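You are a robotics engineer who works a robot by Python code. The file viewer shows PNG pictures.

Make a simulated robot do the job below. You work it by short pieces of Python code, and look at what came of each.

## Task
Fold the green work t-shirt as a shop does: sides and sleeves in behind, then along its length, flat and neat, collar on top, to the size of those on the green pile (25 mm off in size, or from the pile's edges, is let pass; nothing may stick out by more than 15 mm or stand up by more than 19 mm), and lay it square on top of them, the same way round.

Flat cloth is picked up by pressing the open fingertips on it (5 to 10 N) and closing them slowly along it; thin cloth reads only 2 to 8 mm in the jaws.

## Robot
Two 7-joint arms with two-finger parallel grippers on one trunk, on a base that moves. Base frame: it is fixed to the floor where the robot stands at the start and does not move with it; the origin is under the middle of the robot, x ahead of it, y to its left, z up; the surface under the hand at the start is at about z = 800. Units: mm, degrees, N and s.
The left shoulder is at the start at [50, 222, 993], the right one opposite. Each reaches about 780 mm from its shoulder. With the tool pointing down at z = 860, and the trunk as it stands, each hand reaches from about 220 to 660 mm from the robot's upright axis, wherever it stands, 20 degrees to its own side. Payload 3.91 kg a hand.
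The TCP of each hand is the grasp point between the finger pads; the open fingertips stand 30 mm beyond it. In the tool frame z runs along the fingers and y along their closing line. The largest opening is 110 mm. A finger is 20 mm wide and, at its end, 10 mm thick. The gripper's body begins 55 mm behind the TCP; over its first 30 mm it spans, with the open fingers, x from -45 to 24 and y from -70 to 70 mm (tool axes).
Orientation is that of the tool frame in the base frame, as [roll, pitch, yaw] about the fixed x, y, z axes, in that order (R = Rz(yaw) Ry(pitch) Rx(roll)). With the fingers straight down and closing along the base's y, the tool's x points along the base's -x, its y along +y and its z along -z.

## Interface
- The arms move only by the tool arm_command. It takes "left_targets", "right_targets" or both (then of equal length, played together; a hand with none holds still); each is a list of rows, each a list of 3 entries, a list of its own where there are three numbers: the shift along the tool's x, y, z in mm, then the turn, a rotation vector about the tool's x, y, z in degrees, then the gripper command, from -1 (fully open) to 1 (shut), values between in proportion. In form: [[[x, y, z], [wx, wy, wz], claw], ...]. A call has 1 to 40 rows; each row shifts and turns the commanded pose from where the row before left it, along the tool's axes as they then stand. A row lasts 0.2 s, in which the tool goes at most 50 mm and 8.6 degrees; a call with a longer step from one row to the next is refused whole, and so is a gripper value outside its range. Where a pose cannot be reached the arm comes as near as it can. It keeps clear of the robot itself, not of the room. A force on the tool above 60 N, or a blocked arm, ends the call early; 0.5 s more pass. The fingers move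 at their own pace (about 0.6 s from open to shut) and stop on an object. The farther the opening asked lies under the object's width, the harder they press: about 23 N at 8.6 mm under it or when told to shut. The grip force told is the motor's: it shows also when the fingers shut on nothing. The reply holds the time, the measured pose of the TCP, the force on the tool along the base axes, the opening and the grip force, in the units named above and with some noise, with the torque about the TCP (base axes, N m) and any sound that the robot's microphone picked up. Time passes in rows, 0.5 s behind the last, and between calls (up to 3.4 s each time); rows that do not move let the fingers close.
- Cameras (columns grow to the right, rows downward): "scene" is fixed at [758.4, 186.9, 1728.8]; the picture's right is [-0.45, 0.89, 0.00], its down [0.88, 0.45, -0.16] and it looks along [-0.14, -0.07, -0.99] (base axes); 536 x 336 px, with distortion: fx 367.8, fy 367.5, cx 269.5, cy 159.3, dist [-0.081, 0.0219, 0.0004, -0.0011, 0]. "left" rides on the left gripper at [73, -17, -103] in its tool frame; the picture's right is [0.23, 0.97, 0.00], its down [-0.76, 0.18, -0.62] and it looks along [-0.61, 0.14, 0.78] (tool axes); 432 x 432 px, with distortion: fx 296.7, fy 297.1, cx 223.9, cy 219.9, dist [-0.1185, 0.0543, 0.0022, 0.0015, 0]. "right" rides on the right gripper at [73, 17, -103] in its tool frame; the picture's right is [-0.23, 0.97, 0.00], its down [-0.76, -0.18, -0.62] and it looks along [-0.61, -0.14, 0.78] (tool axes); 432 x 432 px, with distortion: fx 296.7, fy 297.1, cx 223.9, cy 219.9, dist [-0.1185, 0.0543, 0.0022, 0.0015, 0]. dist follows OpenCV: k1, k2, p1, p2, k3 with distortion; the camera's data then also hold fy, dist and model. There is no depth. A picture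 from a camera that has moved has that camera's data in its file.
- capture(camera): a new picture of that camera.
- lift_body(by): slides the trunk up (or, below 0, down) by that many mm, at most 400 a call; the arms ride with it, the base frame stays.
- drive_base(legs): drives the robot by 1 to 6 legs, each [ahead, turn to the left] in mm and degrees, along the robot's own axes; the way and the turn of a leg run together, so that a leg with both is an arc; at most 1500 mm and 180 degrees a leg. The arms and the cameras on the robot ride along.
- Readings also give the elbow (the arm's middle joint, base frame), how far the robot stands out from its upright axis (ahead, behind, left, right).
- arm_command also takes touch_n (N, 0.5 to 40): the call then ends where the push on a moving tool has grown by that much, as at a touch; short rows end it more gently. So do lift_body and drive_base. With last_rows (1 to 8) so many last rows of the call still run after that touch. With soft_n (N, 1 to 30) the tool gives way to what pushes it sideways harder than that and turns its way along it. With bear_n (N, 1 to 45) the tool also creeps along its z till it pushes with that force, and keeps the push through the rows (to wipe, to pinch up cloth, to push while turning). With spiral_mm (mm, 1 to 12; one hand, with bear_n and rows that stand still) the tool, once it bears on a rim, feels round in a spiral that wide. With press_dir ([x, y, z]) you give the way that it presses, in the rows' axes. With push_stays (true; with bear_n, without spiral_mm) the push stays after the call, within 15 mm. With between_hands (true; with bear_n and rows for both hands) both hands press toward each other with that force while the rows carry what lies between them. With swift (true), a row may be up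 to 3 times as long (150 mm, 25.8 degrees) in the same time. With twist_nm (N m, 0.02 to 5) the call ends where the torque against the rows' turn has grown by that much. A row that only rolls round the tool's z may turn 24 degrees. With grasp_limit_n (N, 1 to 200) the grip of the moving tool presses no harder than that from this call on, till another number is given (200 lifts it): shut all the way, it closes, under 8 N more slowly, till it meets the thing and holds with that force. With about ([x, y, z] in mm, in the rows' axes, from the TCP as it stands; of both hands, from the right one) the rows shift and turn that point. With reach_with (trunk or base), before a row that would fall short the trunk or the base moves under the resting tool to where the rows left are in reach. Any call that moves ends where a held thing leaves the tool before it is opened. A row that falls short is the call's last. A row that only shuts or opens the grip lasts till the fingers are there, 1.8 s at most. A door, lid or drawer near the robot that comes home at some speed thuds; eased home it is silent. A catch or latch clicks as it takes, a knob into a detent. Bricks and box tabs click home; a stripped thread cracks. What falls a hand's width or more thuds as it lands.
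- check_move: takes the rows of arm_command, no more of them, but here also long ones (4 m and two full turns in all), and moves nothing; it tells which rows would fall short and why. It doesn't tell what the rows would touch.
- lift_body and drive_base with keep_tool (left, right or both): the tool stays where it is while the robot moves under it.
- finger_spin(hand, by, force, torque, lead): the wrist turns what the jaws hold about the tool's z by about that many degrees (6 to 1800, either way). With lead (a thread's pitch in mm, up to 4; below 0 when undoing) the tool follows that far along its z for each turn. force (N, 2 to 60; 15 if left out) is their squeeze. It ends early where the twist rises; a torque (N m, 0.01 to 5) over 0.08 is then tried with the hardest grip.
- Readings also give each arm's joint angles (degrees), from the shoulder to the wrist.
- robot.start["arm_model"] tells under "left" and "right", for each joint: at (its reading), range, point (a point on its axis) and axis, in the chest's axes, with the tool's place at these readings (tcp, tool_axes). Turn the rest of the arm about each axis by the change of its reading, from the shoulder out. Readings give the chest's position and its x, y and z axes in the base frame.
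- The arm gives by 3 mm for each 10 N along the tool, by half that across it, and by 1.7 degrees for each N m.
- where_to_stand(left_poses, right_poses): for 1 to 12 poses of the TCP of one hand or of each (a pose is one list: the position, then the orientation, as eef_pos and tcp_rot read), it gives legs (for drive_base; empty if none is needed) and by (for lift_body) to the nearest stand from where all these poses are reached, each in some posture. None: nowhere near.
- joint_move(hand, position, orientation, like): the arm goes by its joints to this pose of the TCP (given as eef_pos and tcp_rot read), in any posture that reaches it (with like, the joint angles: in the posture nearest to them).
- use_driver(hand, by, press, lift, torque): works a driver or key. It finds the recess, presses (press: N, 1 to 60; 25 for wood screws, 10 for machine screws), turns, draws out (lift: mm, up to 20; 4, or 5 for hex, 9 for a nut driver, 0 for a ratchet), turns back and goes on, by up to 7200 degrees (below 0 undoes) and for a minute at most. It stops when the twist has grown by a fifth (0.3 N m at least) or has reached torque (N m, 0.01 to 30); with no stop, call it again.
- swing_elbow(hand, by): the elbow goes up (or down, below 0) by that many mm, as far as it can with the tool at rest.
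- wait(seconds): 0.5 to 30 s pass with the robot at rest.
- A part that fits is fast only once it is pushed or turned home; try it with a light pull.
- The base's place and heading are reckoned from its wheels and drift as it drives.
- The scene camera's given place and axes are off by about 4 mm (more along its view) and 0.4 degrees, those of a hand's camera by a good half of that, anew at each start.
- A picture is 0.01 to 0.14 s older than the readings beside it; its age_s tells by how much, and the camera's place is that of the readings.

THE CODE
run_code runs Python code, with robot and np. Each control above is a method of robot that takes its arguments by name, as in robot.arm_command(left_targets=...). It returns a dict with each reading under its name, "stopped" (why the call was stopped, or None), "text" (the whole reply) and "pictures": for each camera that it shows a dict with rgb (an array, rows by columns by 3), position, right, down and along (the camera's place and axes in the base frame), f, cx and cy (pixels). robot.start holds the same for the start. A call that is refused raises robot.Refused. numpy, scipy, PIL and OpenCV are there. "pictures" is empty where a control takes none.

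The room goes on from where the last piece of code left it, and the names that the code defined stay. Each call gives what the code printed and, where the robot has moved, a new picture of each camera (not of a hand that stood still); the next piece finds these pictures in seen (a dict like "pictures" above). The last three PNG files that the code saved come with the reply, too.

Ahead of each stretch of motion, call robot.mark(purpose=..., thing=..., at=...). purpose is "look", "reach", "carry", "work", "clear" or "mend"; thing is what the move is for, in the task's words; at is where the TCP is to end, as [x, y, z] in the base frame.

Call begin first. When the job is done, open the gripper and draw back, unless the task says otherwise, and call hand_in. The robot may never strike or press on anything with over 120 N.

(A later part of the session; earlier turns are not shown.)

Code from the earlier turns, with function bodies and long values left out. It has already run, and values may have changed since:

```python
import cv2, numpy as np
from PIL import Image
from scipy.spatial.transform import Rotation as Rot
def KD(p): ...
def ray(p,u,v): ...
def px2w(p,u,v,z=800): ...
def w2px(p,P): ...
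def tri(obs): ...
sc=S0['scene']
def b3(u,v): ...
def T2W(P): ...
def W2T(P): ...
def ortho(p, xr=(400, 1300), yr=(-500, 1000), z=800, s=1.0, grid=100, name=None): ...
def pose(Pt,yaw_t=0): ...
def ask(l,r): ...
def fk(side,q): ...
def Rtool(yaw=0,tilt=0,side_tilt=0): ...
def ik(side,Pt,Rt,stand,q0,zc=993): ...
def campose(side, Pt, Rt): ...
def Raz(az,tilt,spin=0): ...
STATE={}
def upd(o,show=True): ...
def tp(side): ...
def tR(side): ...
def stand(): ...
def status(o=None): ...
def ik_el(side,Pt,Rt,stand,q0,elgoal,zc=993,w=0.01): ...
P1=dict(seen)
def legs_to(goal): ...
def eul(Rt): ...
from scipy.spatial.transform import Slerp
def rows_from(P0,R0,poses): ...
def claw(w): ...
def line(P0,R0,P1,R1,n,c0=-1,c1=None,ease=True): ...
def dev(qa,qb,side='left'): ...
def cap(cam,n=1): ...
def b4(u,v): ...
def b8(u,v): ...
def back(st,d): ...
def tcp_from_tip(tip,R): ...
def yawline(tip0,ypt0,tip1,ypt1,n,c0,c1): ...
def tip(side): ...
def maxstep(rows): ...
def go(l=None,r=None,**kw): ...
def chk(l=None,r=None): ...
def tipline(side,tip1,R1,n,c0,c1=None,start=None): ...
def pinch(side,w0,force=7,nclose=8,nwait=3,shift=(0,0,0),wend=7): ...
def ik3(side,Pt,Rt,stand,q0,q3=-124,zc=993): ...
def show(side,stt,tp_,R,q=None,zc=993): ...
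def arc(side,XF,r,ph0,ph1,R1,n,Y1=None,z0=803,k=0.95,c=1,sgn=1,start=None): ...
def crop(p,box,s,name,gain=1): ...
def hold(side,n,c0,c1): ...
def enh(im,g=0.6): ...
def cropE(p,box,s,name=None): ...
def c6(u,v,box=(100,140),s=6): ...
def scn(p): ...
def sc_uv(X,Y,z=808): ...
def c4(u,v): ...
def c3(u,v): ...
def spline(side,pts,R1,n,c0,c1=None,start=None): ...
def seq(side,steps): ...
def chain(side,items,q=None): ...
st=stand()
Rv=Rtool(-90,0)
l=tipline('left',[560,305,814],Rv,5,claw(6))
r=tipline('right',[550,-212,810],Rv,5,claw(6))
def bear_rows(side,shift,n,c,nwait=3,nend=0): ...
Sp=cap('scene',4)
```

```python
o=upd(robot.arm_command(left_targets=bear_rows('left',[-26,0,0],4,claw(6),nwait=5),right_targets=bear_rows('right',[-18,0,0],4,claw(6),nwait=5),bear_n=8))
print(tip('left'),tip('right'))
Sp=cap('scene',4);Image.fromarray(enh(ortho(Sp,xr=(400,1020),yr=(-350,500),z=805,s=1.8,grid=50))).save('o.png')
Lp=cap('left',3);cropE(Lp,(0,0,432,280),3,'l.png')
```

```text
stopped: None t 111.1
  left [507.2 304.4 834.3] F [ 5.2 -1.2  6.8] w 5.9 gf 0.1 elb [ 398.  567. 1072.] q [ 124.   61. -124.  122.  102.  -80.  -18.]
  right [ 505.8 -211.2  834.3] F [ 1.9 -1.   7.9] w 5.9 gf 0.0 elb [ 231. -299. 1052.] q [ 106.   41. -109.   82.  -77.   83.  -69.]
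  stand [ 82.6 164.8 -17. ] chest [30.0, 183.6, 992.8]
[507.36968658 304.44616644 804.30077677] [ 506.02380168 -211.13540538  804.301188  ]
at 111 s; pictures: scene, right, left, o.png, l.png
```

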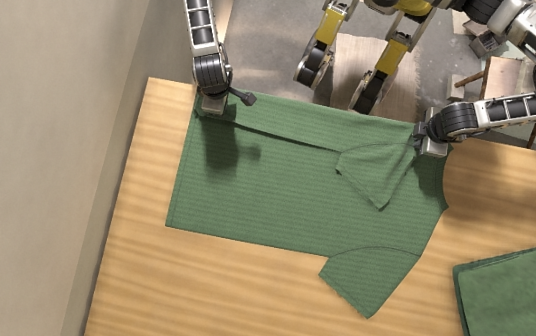

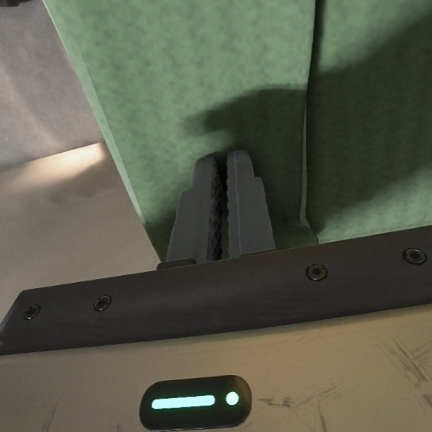

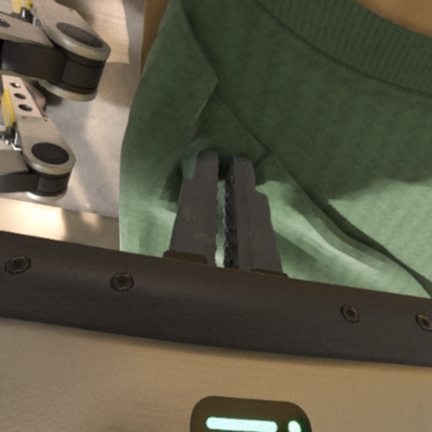

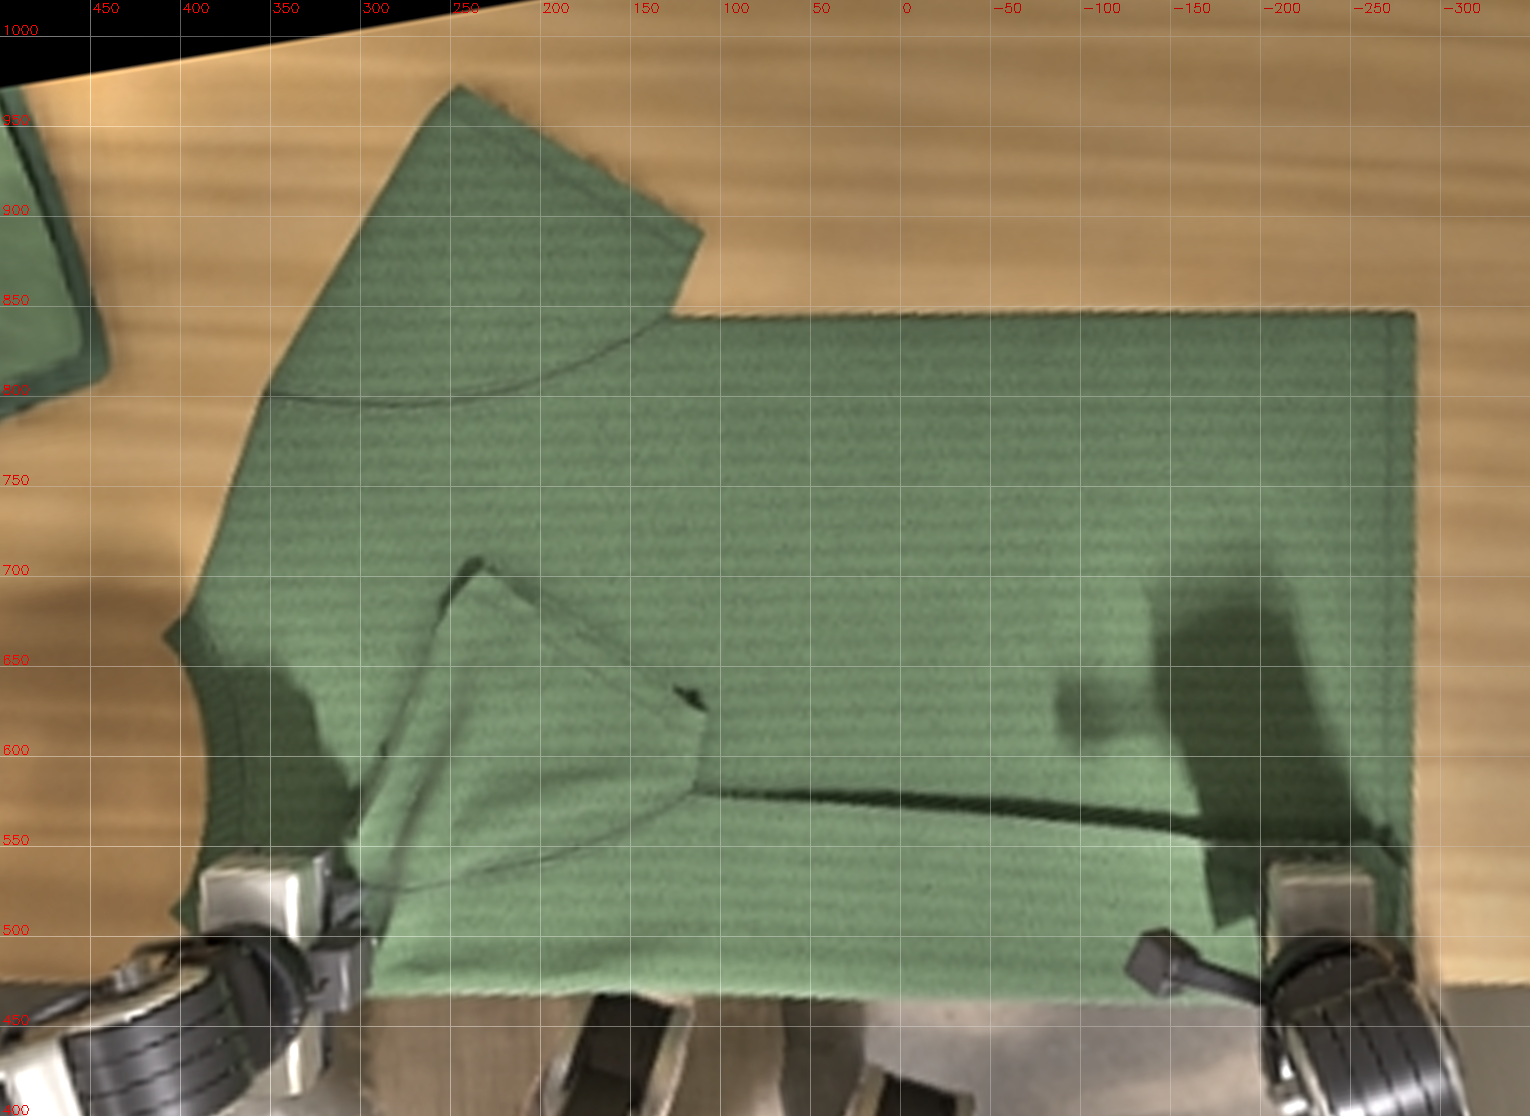

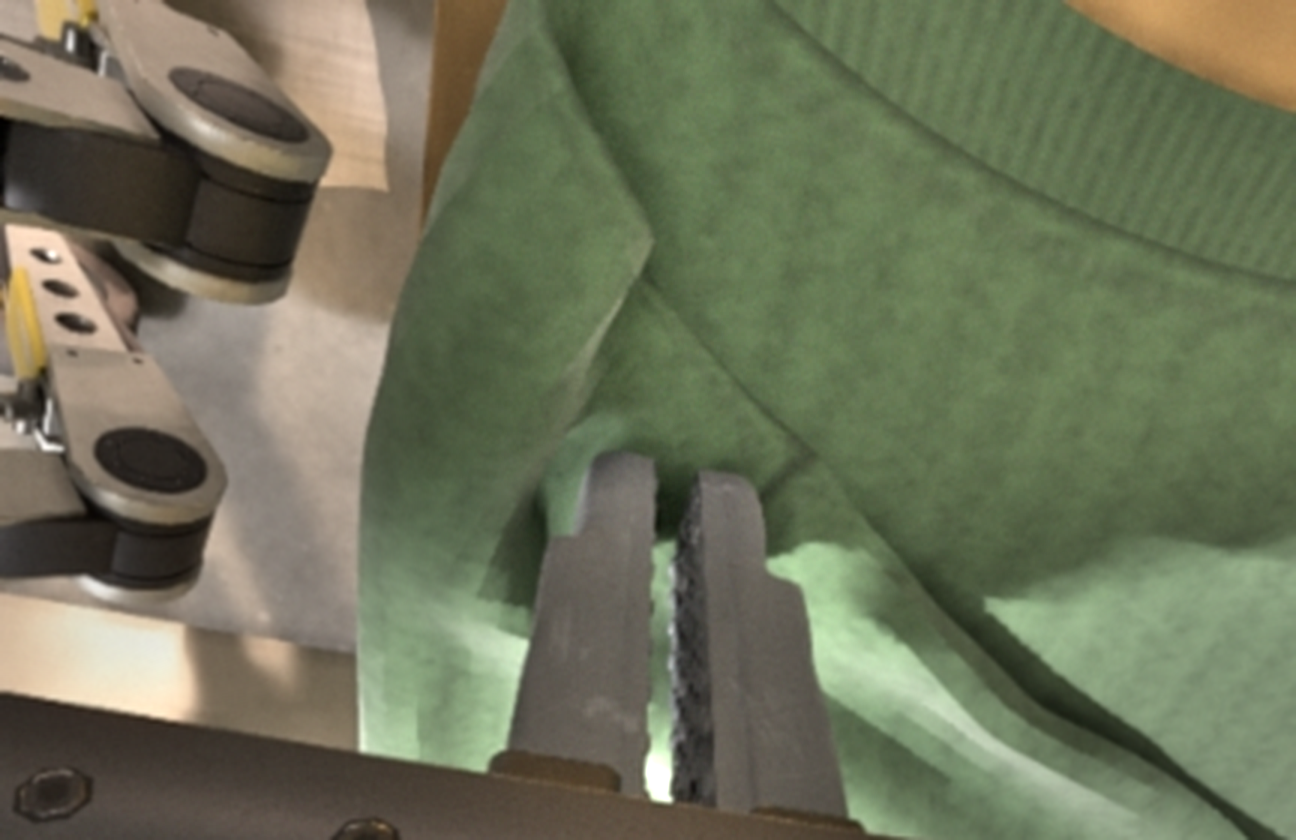

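```python
o=upd(robot.arm_command(left_targets=bear_rows('left',[-26,0,0],4,claw(6),nwait=1),right_targets=bear_rows('right',[-22,0,0],4,claw(6),nwait=1),bear_n=8))
l=seq('left',[([481,305,825],Rtool(-90,0),2,6),([478,330,880],Rtool(-90,8),4,36)]);r=seq('right',[([484,-211,825],Rtool(-90,0),2,6),([490,-225,880],Rtool(-90,0),4,36)])
robot.mark(purpose='reach',thing='green work t-shirt (folded edge)',at=T2W([430,335,810]).round().tolist())
go(l,r)
Sp=cap('scene',4);Image.fromarray(enh(ortho(Sp,xr=(400,1020),yr=(-350,500),z=805,s=1.8,grid=50))).save('o.png')
Rp=cap('right',3);Lp=cap('left',3);cropE(Rp,(0,0,432,280),3,'r.png');cropE(Lp,(0,0,432,280),3,'l.png')
```

```text
stopped: None t 112.6
  left [481.5 304.2 834.3] F [ 5.3 -0.2  8.3] w 5.5 gf 0.0 elb [ 392.  574. 1070.] q [ 125.   63. -123.  128.  101.  -80.  -14.]
  right [ 483.2 -211.7  834.3] F [2.1 0.7 8.3] w 5.9 gf 0.0 elb [ 212. -310. 1052.] q [ 107.   45. -109.   89.  -78.   83.  -66.]
  stand [ 82.6 164.9 -17. ] chest [30.0, 183.7, 992.8]
stopped: None t 114.4
  left [472.9 330.7 906.4] F [ 2.5  1.1 -0.2] w 35.5 gf 0.1 elb [ 357.  603. 1068.] q [ 135.   71. -116.  132.  105.  -92.  -16.]
  right [ 489.3 -225.6  906.4] F [0.2 1.5 0.7] w 35.5 gf 0.1 elb [ 213. -304. 1076.] q [ 113.   43. -105.   82.  -74.   93.  -70.]
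  stand [ 82.6 164.8 -17. ] chest [30.5, 183.5, 992.8]
at 114 s; pictures: scene, right, left, o.png, r.png, l.png
```

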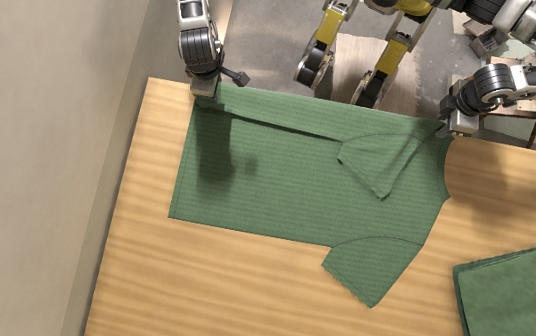

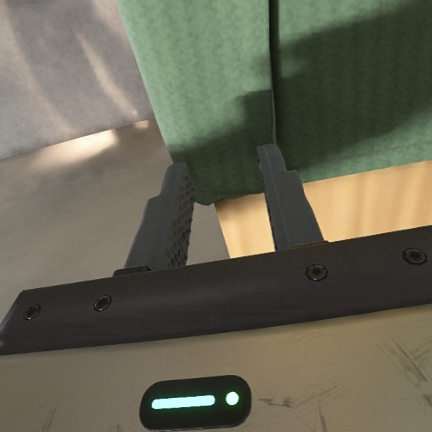

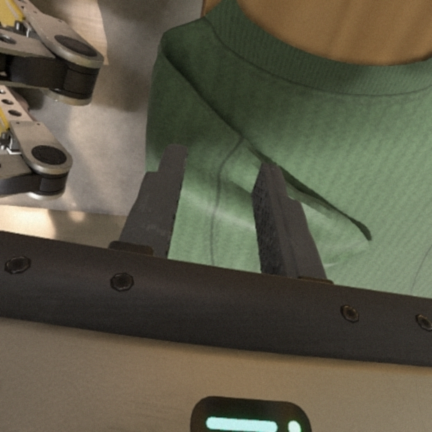

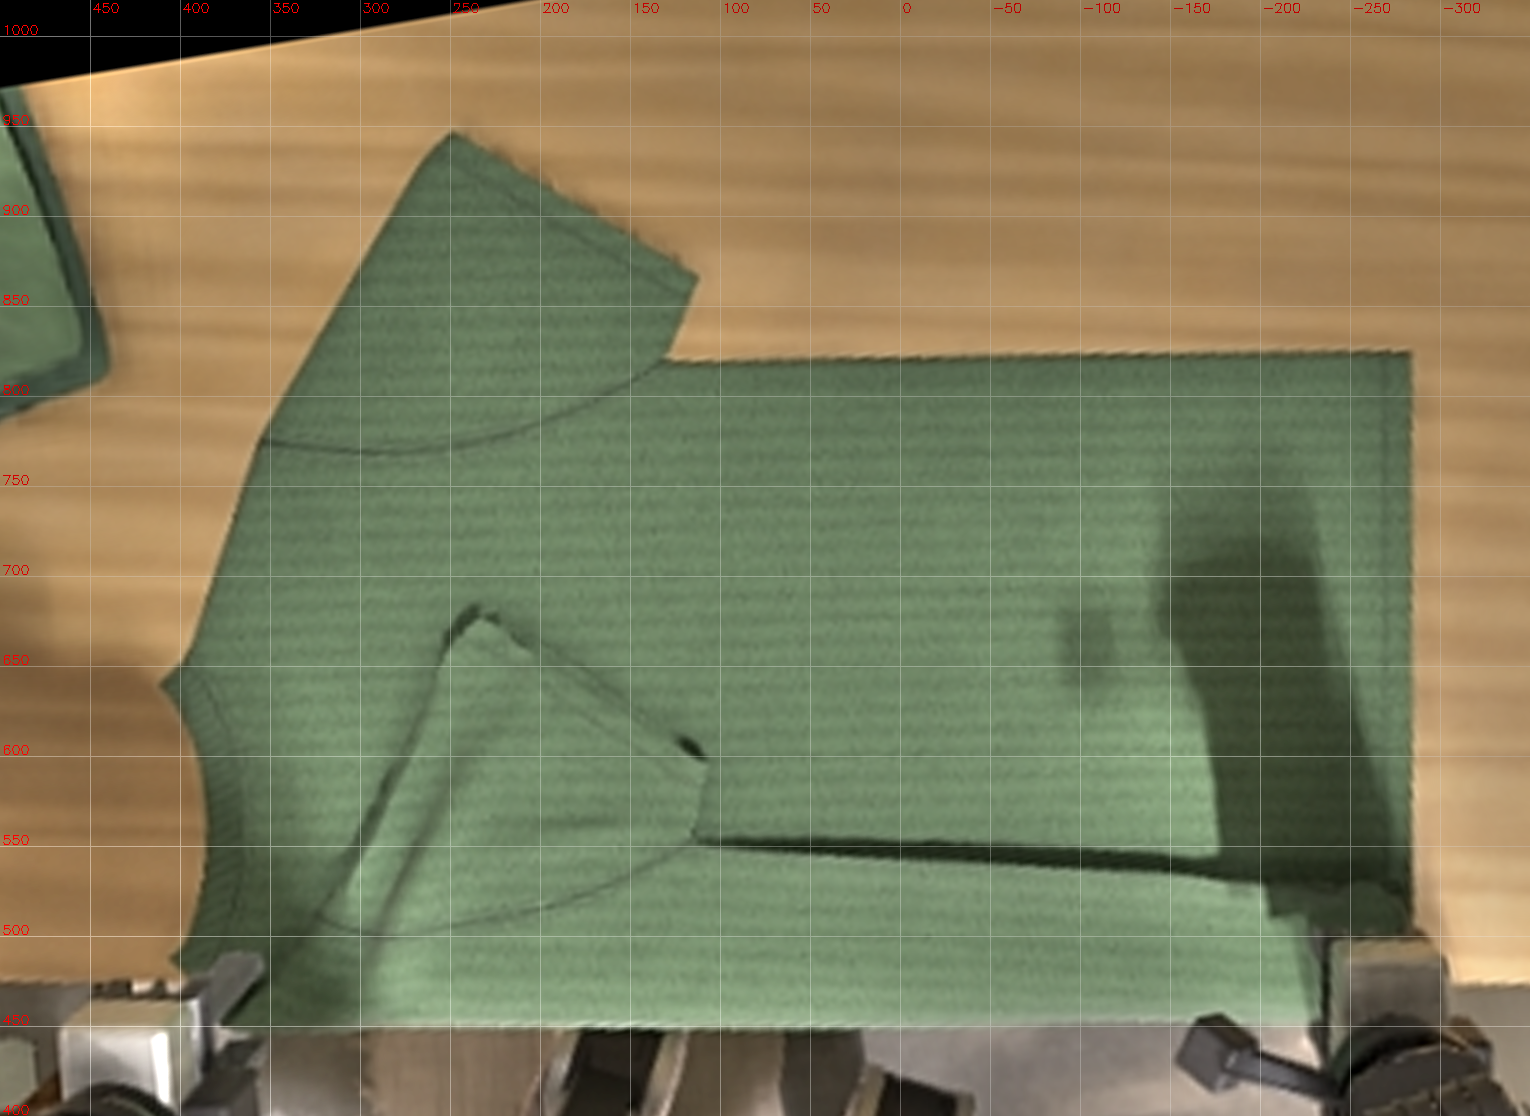

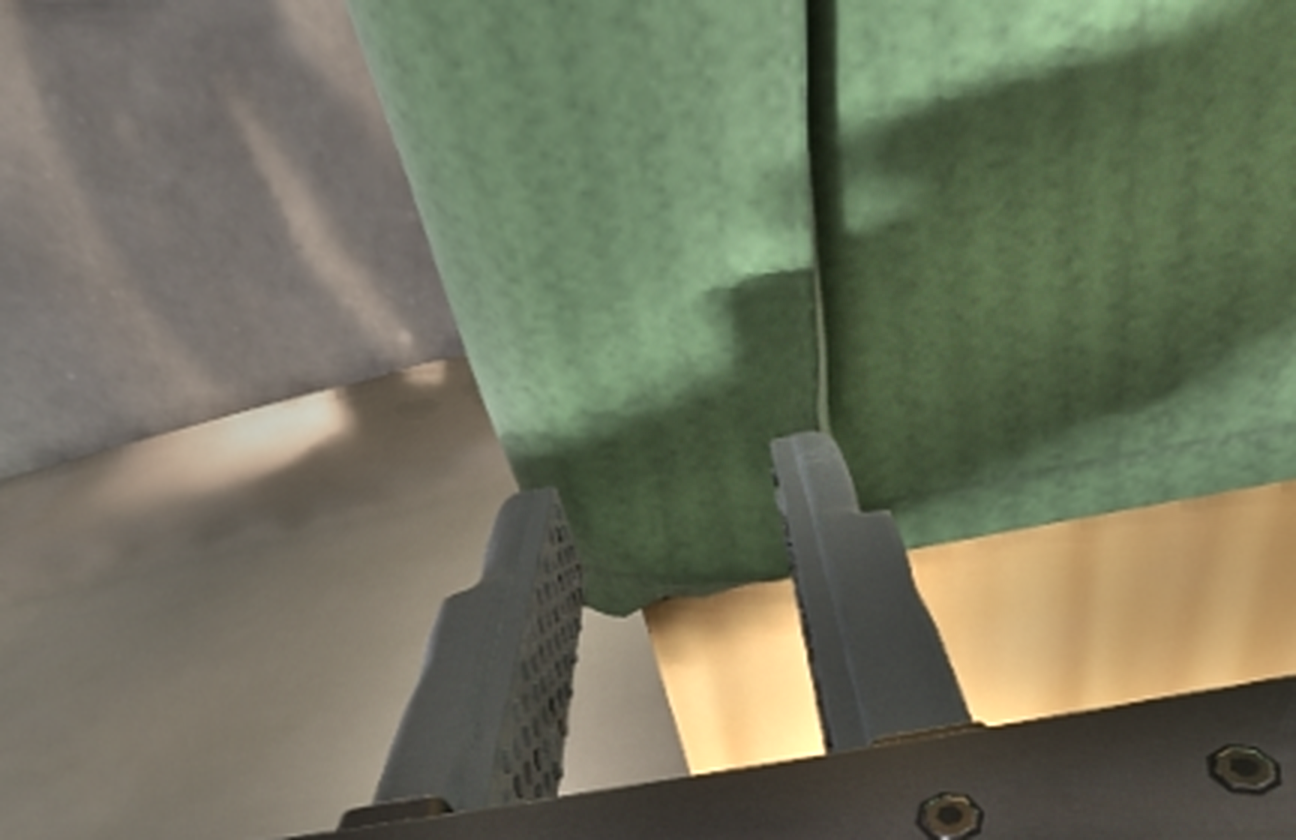

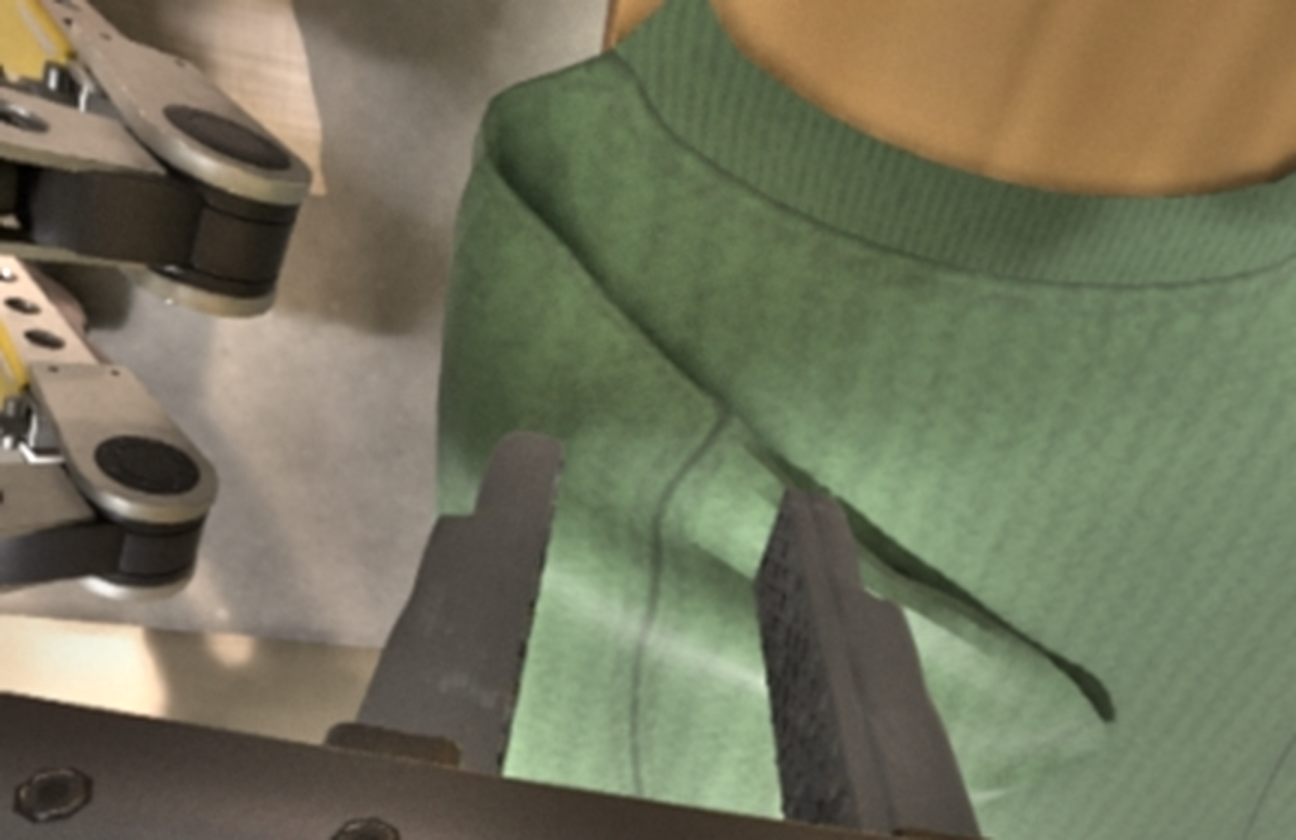

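```python
st=stand()
for zc in (1050,1130):
  for s0,h in (((-60,170,-3),-3),((-120,170,-3),-3)):
    print('zc',zc,s0)
    s1=(130,160,h);s2=(345,150,h)
    for side,Y in(('left',340),('right',-245)):
        chain(side,[(s0,zc,[330,Y,900],Rtool(-90,8)),(s0,zc,[457,Y,797],Rtool(-90,80)),(s0,zc,[425,Y,1070],Rtool(-90,20)),(s1,zc,[425,Y,1070],Rtool(-90,20)),(s1,zc,[590,Y,965],Rtool(-90,-5)),(s2,zc,[590,Y,965],Rtool(-90,-5)),(s2,zc,[745,Y,825],Rtool(-90,-40))])
```

```text
zc 1050 (-60, 170, -3)
  l [-60 170  -3] 1050 [330, 340, 900] [ 122.   52. -112.  124.  100.  -80.  -19.] 0.0 [ 185.  603. 1148.]
  l [-60 170  -3] 1050 [457, 340, 797] [  67.   50. -112.  121.  -29.  -81.   23.] 0.0 [199. 595. 963.]
  l [-60 170  -3] 1050 [425, 340, 1070] [ 139.   41. -112.   97.  111.  -86.  -36.] 0.0 [ 172.  561. 1224.]
  l [130 160  -3] 1050 [425, 340, 1070] [ 165.   55. -112.  131.  128.  -91.  -17.] 0.0 [ 260.  610. 1226.]
  l [130 160  -3] 1050 [590, 340, 965] [ 123.   40. -112.   91.  118.  -94.  -41.] 0.0 [ 406.  545. 1174.]
  l [345 150  -3] 1050 [590, 340, 965] [ 144.   61. -112.  139.  130.  -91.  -15.] 0.0 [ 521.  615. 1175.]
  l [345 150  -3] 1050 [745, 340, 825] [  97.   35. -112.   77.  126. -104.  -48.] 0.0 [ 668.  512. 1071.]
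  r [-60 170  -3] 1050 [330, -245, 900] [ 121.   79. -112.  107.  -85.   89.  -66.] 0.0 [  31. -346. 1082.]
  r [-60 170  -3] 1050 [457, -245, 797] [  -9.   44.    2.  105. -161.   14.  -65.] 0.0 [ -48. -261.  836.]
  r [-60 170  -3] 1050 [425, -245, 1070] [ 135.   59. -112.   80.  -76.   92.  -74.] 0.0 [  90. -306. 1166.]
  r [130 160  -3] 1050 [425, -245, 1070] [ 167.   86. -119.  117.  -73.  112.  -60.] 6.5 [ 170. -361. 1084.]
  r [130 160  -3] 1050 [590, -245, 965] [ 120.   53. -112.   73.  -73.  102.  -75.] 0.0 [ 329. -299. 1141.]
  r [345 150  -3] 1050 [590, -245, 965] [ 167.   84. -143.  122.  -68.  112.  -55.] 22.5 [ 393. -370. 1088.]
  r [345 150  -3] 1050 [745, -245, 825] [  98.   40. -121.   57.  -64.  112.  -81.] 0.0 [ 610. -267. 1074.]
zc 1050 (-120, 170, -3)
  l [-120  170   -3] 1050 [330, 340, 900] [ 118.   47. -112.  110.  101.  -79.  -27.] 0.0 [ 147.  583. 1147.]
  l [-120  170   -3] 1050 [457, 340, 797] [  72.   46. -112.  109.  -23.  -72.   26.] 0.0 [159. 579. 975.]
  l [-120  170   -3] 1050 [425, 340, 1070] [ 133.   34. -112.   82.  109.  -85.  -45.] 0.0 [ 142.  532. 1219.]
  l [130 160  -3] 1050 [425, 340, 1070] [ 165.   55. -112.  131.  128.  -91.  -17.] 0.0 [ 260.  610. 1226.]
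  l [130 160  -3] 1050 [590, 340, 965] [ 123.   40. -112.   91.  118.  -94.  -41.] 0.0 [ 406.  545. 1174.]
  l [345 150  -3] 1050 [590, 340, 965] [ 144.   61. -112.  139.  130.  -91.  -15.] 0.0 [ 521.  615. 1175.]
  l [345 150  -3] 1050 [745, 340, 825] [  97.   35. -112.   77.  126. -104.  -48.] 0.0 [ 668.  512. 1071.]
  r [-120  170   -3] 1050 [330, -245, 900] [ 117.   68. -112.   93.  -83.   85.  -69.] 0.0 [  23. -329. 1102.]
  r [-120  170   -3] 1050 [457, -245, 797] [   7.   44.   -9.   93. -161.   14.  -64.] 0.0 [ -48. -261.  838.]
  r [-120  170   -3] 1050 [425, -245, 1070] [ 129.   47. -112.   62.  -74.   89.  -81.] 0.0 [  79. -270. 1178.]
  r [130 160  -3] 1050 [425, -245, 1070] [ 167.   86. -119.  117.  -73.  112.  -60.] 6.5 [ 170. -361. 1084.]
  r [130 160  -3] 1050 [590, -245, 965] [ 120.   53. -112.   73.  -73.  102.  -75.] 0.0 [ 329. -299. 1141.]
  r [345 150  -3] 1050 [590, -245, 965] [ 167.   84. -143.  122.  -68.  112.  -55.] 22.5 [ 393. -370. 1088.]
  r [345 150  -3] 1050 [745, -245, 825] [  98.   40. -121.   57.  -64.  112.  -81.] 0.0 [ 610. -267. 1074.]
zc 1130 (-60, 170, -3)
  l [-60 170  -3] 1130 [330, 340, 900] [ 107.   53. -112.  126.   86.  -75.  -14.] 0.0 [ 202.  604. 1180.]
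  l [-60 170  -3] 1130 [457, 340, 797] [  57.   44. -112.  107.  -37.  -79.   31.] 0.0 [196. 574. 999.]
  l [-60 170  -3] 1130 [425, 340, 1070] [ 130.   45. -112.  107.  101.  -80.  -29.] 0.0 [ 187.  578. 1267.]
  l [130 160  -3] 1130 [425, 340, 1070] [ 142.   60. -101.  141.  115.  -90.   -8.] 10.6 [ 310.  620. 1260.]
  l [130 160  -3] 1130 [590, 340, 965] [ 113.   42. -112.   96.  110.  -86.  -38.] 0.0 [ 418.  554. 1215.]
  l [345 150  -3] 1130 [590, 340, 965] [108.  63. -94. 141. 112. -93.  -9.] 16.2 [ 565.  618. 1176.]
  l [345 150  -3] 1130 [745, 340, 825] [  87.   32. -112.   71.  120.  -98.  -52.] 0.0 [ 674.  499. 1107.]
  r [-60 170  -3] 1130 [330, -245, 900] [ 108.   80. -112.  109.  -92.   78.  -65.] 0.0 [  31. -348. 1144.]
  r [-60 170  -3] 1130 [457, -245, 797] [  -8.   38.   -3.   91. -161.    2.  -72.] 0.0 [ -42. -235.  894.]
  r [-60 170  -3] 1130 [425, -245, 1070] [ 127.   66. -112.   90.  -82.   84.  -70.] 0.0 [  80. -323. 1209.]
  r [130 160  -3] 1130 [425, -245, 1070] [ 152.   98. -112.  127.  -81.  108.  -61.] 0.0 [ 148. -361. 1106.]
  r [130 160  -3] 1130 [590, -245, 965] [ 111.   56. -112.   78.  -76.   93.  -73.] 0.0 [ 328. -310. 1188.]
  r [345 150  -3] 1130 [590, -245, 965] [ 127.   97. -112.  129.  -81.  108.  -58.] 0.0 [ 359. -371. 1114.]
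  r [345 150  -3] 1130 [745, -245, 825] [  84.   38. -112.   50.  -72.  108.  -84.] 0.0 [ 618. -256. 1098.]
zc 1130 (-120, 170, -3)
  l [-120  170   -3] 1130 [330, 340, 900] [ 106.   47. -112.  112.   89.  -73.  -24.] 0.0 [ 161.  585. 1182.]
  l [-120  170   -3] 1130 [457, 340, 797] [  62.   40. -112.   96.  -32.  -71.   34.] 0.0 [ 158.  555. 1009.]
  l [-120  170   -3] 1130 [425, 340, 1070] [ 125.   39. -112.   92.  101.  -78.  -38.] 0.0 [ 154.  551. 1263.]
  l [130 160  -3] 1130 [425, 340, 1070] [ 142.   60. -101.  141.  115.  -90.   -8.] 10.6 [ 310.  620. 1260.]
  l [130 160  -3] 1130 [590, 340, 965] [ 113.   42. -112.   96.  110.  -86.  -38.] 0.0 [ 418.  554. 1215.]
  l [345 150  -3] 1130 [590, 340, 965] [108.  63. -94. 141. 112. -93.  -9.] 16.2 [ 565.  618. 1176.]
  l [345 150  -3] 1130 [745, 340, 825] [  87.   32. -112.   71.  120.  -98.  -52.] 0.0 [ 674.  499. 1107.]
  r [-120  170   -3] 1130 [330, -245, 900] [ 105.   69. -112.   95.  -88.   75.  -68.] 0.0 [  26. -331. 1156.]
  r [-120  170   -3] 1130 [457, -245, 797] [   7.   37.  -13.   79. -161.    1.  -70.] 0.0 [ -42. -235.  896.]
  r [-120  170   -3] 1130 [425, -245, 1070] [ 122.   54. -112.   73.  -79.   80.  -76.] 0.0 [  70. -294. 1223.]
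  r [130 160  -3] 1130 [425, -245, 1070] [ 152.   98. -112.  127.  -81.  108.  -61.] 0.0 [ 148. -361. 1106.]
  r [130 160  -3] 1130 [590, -245, 965] [ 111.   56. -112.   78.  -76.   93.  -73.] 0.0 [ 328. -310. 1188.]
  r [345 150  -3] 1130 [590, -245, 965] [ 127.   97. -112.  129.  -81.  108.  -58.] 0.0 [ 359. -371. 1114.]
  r [345 150  -3] 1130 [745, -245, 825] [  84.   38. -112.   50.  -72.  108.  -84.] 0.0 [ 618. -256. 1098.]
at 114 s; pictures: none, as the robot has not moved
```

```python
def Rl(tilt,lean,yaw=-90): return Rot.from_euler('y',-tilt,degrees=True).as_matrix()@Rot.from_euler('x',lean,degrees=True).as_matrix()@Rtool(yaw,0)
for zc,h,Y0 in ((1080,-6,150),(1080,-10,165)):
    s0=(-90,Y0+20,h);print('zc',zc,s0)
    s1=back(s0,200);s2=back(s0,420)
    for side,Y,ln in(('left',340,8),('right',-245,-28)):
        chain(side,[(s0,zc,[330,Y,900],Rl(8,0)),(s0,zc,[457,Y,797],Rl(75,ln)),(s0,zc,[425,Y,1070],Rl(20,ln)),(s1,zc,[425,Y,1070],Rl(20,ln)),(s1,zc,[600,Y,965],Rl(-10,ln)),(s2,zc,[600,Y,965],Rl(-10,ln)),(s2,zc,[745,Y,825],Rl(-45,ln))])
```

```text
zc 1080 (-90, 170, -6)
  l [-90 170  -6] 1080 [330, 340, 900] [ 116.   55. -112.  121.   94.  -79.  -20.] 0.0 [ 178.  599. 1154.]
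  l [-90 170  -6] 1080 [457, 340, 797] [  68.   45. -112.  113.  -17.  -86.   24.] 0.0 [207. 561. 990.]
  l [-90 170  -6] 1080 [425, 340, 1070] [ 133.   39. -112.   96.  102.  -90.  -32.] 0.0 [ 181.  540. 1241.]
  l [109. 149.  -6.] 1080 [425, 340, 1070] [ 158.   55. -112.  135.  120.  -96.  -11.] 0.0 [ 281.  589. 1250.]
  l [109. 149.  -6.] 1080 [600, 340, 965] [ 116.   37. -112.   81.  113. -101.  -44.] 0.0 [ 425.  504. 1183.]
  l [328. 126.  -6.] 1080 [600, 340, 965] [ 133.   62. -112.  135.  122.  -99.  -15.] 0.0 [ 546.  583. 1179.]
  l [328. 126.  -6.] 1080 [745, 340, 825] [  90.   33. -112.   67.  119. -111.  -55.] 0.0 [ 674.  462. 1074.]
  r [-90 170  -6] 1080 [330, -245, 900] [ 113.   69. -112.   99.  -85.   81.  -67.] 0.0 [  26. -338. 1123.]
  r [-90 170  -6] 1080 [457, -245, 797] [  98.   34. -144.   95. -161.   74.   37.] 51.2 [ 173. -237. 1100.]
  r [-90 170  -6] 1080 [425, -245, 1070] [ 126.   44. -112.   83.  -99.   94.  -59.] 0.0 [ 103. -268. 1208.]
  r [109. 149.  -6.] 1080 [425, -245, 1070] [ 147.   69. -112.  129.  -90.  112.  -42.] 0.0 [ 179. -355. 1178.]
  r [109. 149.  -6.] 1080 [600, -245, 965] [ 111.   33. -112.   68.  -92.  107.  -70.] 0.0 [ 365. -248. 1164.]
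  r [328. 126.  -6.] 1080 [600, -245, 965] [ 133.   61. -122.  128.  -80.  112.  -40.] 0.0 [ 451. -364. 1181.]
  r [328. 126.  -6.] 1080 [745, -245, 825] [  94.   19. -130.   53.  -76.  112.  -82.] 0.0 [ 631. -211. 1086.]
zc 1080 (-90, 185, -10)
  l [-90 185 -10] 1080 [330, 340, 900] [ 116.   58. -112.  124.   94.  -81.  -16.] 0.0 [ 196.  608. 1149.]
  l [-90 185 -10] 1080 [457, 340, 797] [  67.   47. -112.  115.  -17.  -90.   25.] 0.0 [227. 563. 989.]
  l [-90 185 -10] 1080 [425, 340, 1070] [ 135.   43. -112.   99.  101.  -93.  -29.] 0.0 [ 198.  551. 1237.]
  l [107. 150. -10.] 1080 [425, 340, 1070] [ 160.   59. -112.  136.  121.  -99.   -9.] 0.0 [ 300.  591. 1237.]
  l [107. 150. -10.] 1080 [600, 340, 965] [ 117.   43. -112.   86.  112. -102.  -42.] 0.0 [ 432.  512. 1178.]
  l [324. 112. -10.] 1080 [600, 340, 965] [ 134.   72. -112.  138.  121. -104.  -15.] 0.0 [ 543.  580. 1151.]
  l [324. 112. -10.] 1080 [745, 340, 825] [  91.   42. -112.   72.  118. -111.  -55.] 0.0 [ 675.  463. 1076.]
  r [-90 185 -10] 1080 [330, -245, 900] [ 112.   62. -112.   93.  -83.   79.  -71.] 0.0 [  21. -319. 1130.]
  r [-90 185 -10] 1080 [457, -245, 797] [  98.   30. -144.   91. -161.   69.   36.] 50.0 [ 157. -223. 1100.]
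  r [-90 185 -10] 1080 [425, -245, 1070] [ 124.   39. -112.   78.  -98.   91.  -62.] 0.0 [  93. -247. 1212.]
  r [107. 150. -10.] 1080 [425, -245, 1070] [ 144.   64. -112.  126.  -90.  107.  -43.] 0.0 [ 165. -348. 1196.]
  r [107. 150. -10.] 1080 [600, -245, 965] [ 109.   25. -112.   61.  -92.  106.  -73.] 0.0 [ 359. -231. 1164.]
  r [324. 112. -10.] 1080 [600, -245, 965] [ 124.   53. -113.  124.  -79.  112.  -38.] 0.0 [ 456. -368. 1182.]
  r [324. 112. -10.] 1080 [745, -245, 825] [  92.    8. -135.   42.  -71.  112.  -87.] 0.0 [ 622. -192. 1078.]
at 114 s; pictures: none, as the robot has not moved
```

```python
robot.mark(purpose='reach',thing='green work t-shirt (folded edge)',at=T2W([400,340,805]).round().tolist())
upd(robot.drive_base(legs=[[-175,8]]))
upd(robot.lift_body(by=80))
for tl,ln in ((90,0),(90,-20),(80,-20),(75,0),(70,-20)):
    r=spline('right',[[395,-215,880],[415,-245,800]],Rl(tl,ln),16,claw(36),claw(50));r+=tipline('right',[457,-245,797],Rl(tl,ln),2,claw(50),start=(np.array([415,-245,800.]),Rl(tl,ln)))
    print('R',tl,ln);chk(r=r)
for tl,ln in ((90,0),(80,8)):
    l=spline('left',[[385,365,880],[415,340,800]],Rl(tl,ln),16,claw(36),claw(50));l+=tipline('left',[457,340,797],Rl(tl,ln),2,claw(50),start=(np.array([415,340,800.]),Rl(tl,ln)))
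    print('L',tl,ln);chk(l=l)
```

```text
stopped: None t 116.0
  left [277.  424.  906.4] F [ 1.4  1.  -1. ] w 35.5 gf 0.1 elb [ 124.  677. 1068.] q [ 135.   71. -116.  132.  104.  -92.  -15.]
  right [ 371.4 -123.2  906.4] F [-2.  -0.  -0.3] w 35.5 gf 0.1 elb [ 109. -241. 1076.] q [ 113.   43. -105.   82.  -74.   93.  -70.]
  stand [-90.7 209.6  -8.9] chest [-143.2, 174.6, 992.8]
stopped: None t 117.5
  left [276.3 424.2 985.6] F [ 0.1  1.8 -1.8] w 35.5 gf 0.0 elb [ 123.  678. 1148.] q [ 135.   71. -116.  132.  104.  -92.  -15.]
  right [ 371.2 -123.1  985.4] F [ 1.2 -1.   0.1] w 35.5 gf 0.0 elb [ 108. -241. 1155.] q [ 112.   43. -105.   82.  -74.   93.  -70.]
  stand [-90.6 208.2  -9.1] chest [-143.6, 174.6, 1072.7]
R 90 0
R (np.float64(21.1), np.float64(6.77))
every row is in reach
R 90 -20
R (np.float64(21.1), np.float64(7.0))
right hand would fall short: row 12, 13 (row 12: joint 5 at its end (1 is at the shoulder); short by 16.0 mm and 6.0 degrees; another posture of the arm reaches the last pose; with reach_with the robot looks for a place from which the rows are in reach)
R 80 -20
R (np.float64(21.1), np.float64(6.28))
right hand would fall short: row 12, 13, 14, 15, 16 (row 12: joint 5 at its end (1 is at the shoulder); short by 13.0 mm and 5.0 degrees; another posture of the arm reaches the last pose; with reach_with the robot looks for a place from which the rows are in reach)
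R 75 0
R (np.float64(21.1), np.float64(5.65))
every row is in reach
R 70 -20
R (np.float64(21.1), np.float64(5.57))
right hand would fall short: row 13, 14, 15, 16 (row 13: joint 5 at its end (1 is at the shoulder); short by 10.0 mm and 3.0 degrees; another posture of the arm reaches the last pose; with reach_with the robot looks for a place from which the rows are in reach)
L 90 0
L (np.float64(21.1), np.float64(6.19))
every row is in reach
L 80 8
L (np.float64(21.1), np.float64(5.43))
every row is in reach
at 118 s; pictures: scene, right, left
```

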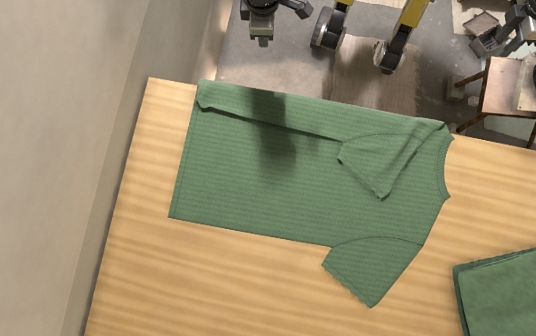

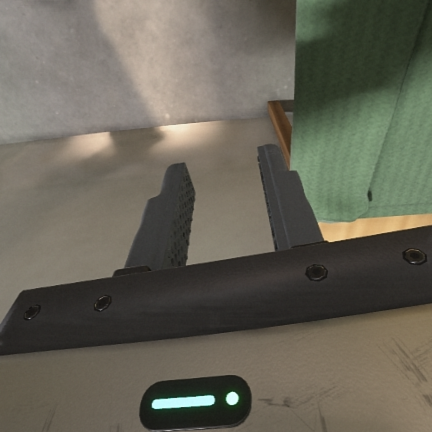

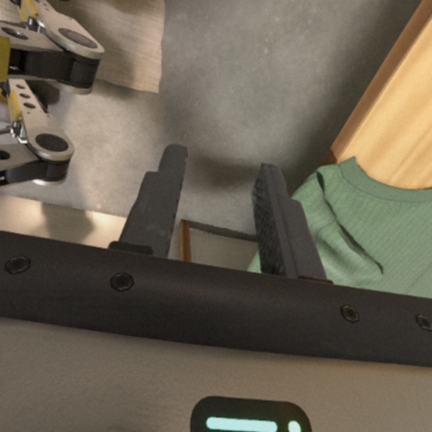

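```python
print('stool corner',[ (W2T(p).round(),np.round(e)) for p,e in [tri([(sc,*b3(1437,340)),(P1['left'],327,67)])]])
R90=Rl(90,0)
r=spline('right',[[390,-215,885],[412,-243,797]],R90,15,claw(36),claw(50))
l=spline('left',[[380,365,885],[412,338,797]],R90,15,claw(36),claw(50))
if chk(l,r):
    robot.mark(purpose='reach',thing='green work t-shirt (folded edge)',at=T2W(l[-1][0]).round().tolist())
    go(l,r)
    Sp=cap('scene',4);Image.fromarray(enh(ortho(Sp,xr=(300,700),yr=(-350,500),z=800,s=1.8,grid=50))).save('o.png')
    Rp=cap('right',3);Lp=cap('left',3);cropE(Rp,(0,0,432,280),3,'r.png');cropE(Lp,(0,0,432,280),3,'l.png')
```

```text
stool corner [(array([149., 792., 183.]), array([8., 8.]))]
L (np.float64(19.5), np.float64(6.62))
R (np.float64(18.5), np.float64(7.23))
every row is in reach
stopped: None t 124.6
  left [383.3 338.2 797.6] F [ 0.9 -0.4  1.5] w 50.7 gf 0.0 elb [214. 581. 952.] q [  60.   44. -118.  115.  -42.  -97.   30.]
  right [ 382.1 -242.9  797.5] F [-2.6  1.5  1.8] w 50.7 gf 0.0 elb [ -88. -232.  864.] q [  -0.   46.  -14.   90. -130.  -11.  -95.]
  stand [-90.7 208.3  -9.1] chest [-143.6, 174.6, 1072.7]
at 125 s; pictures: scene, right, left, o.png, r.png, l.png
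```

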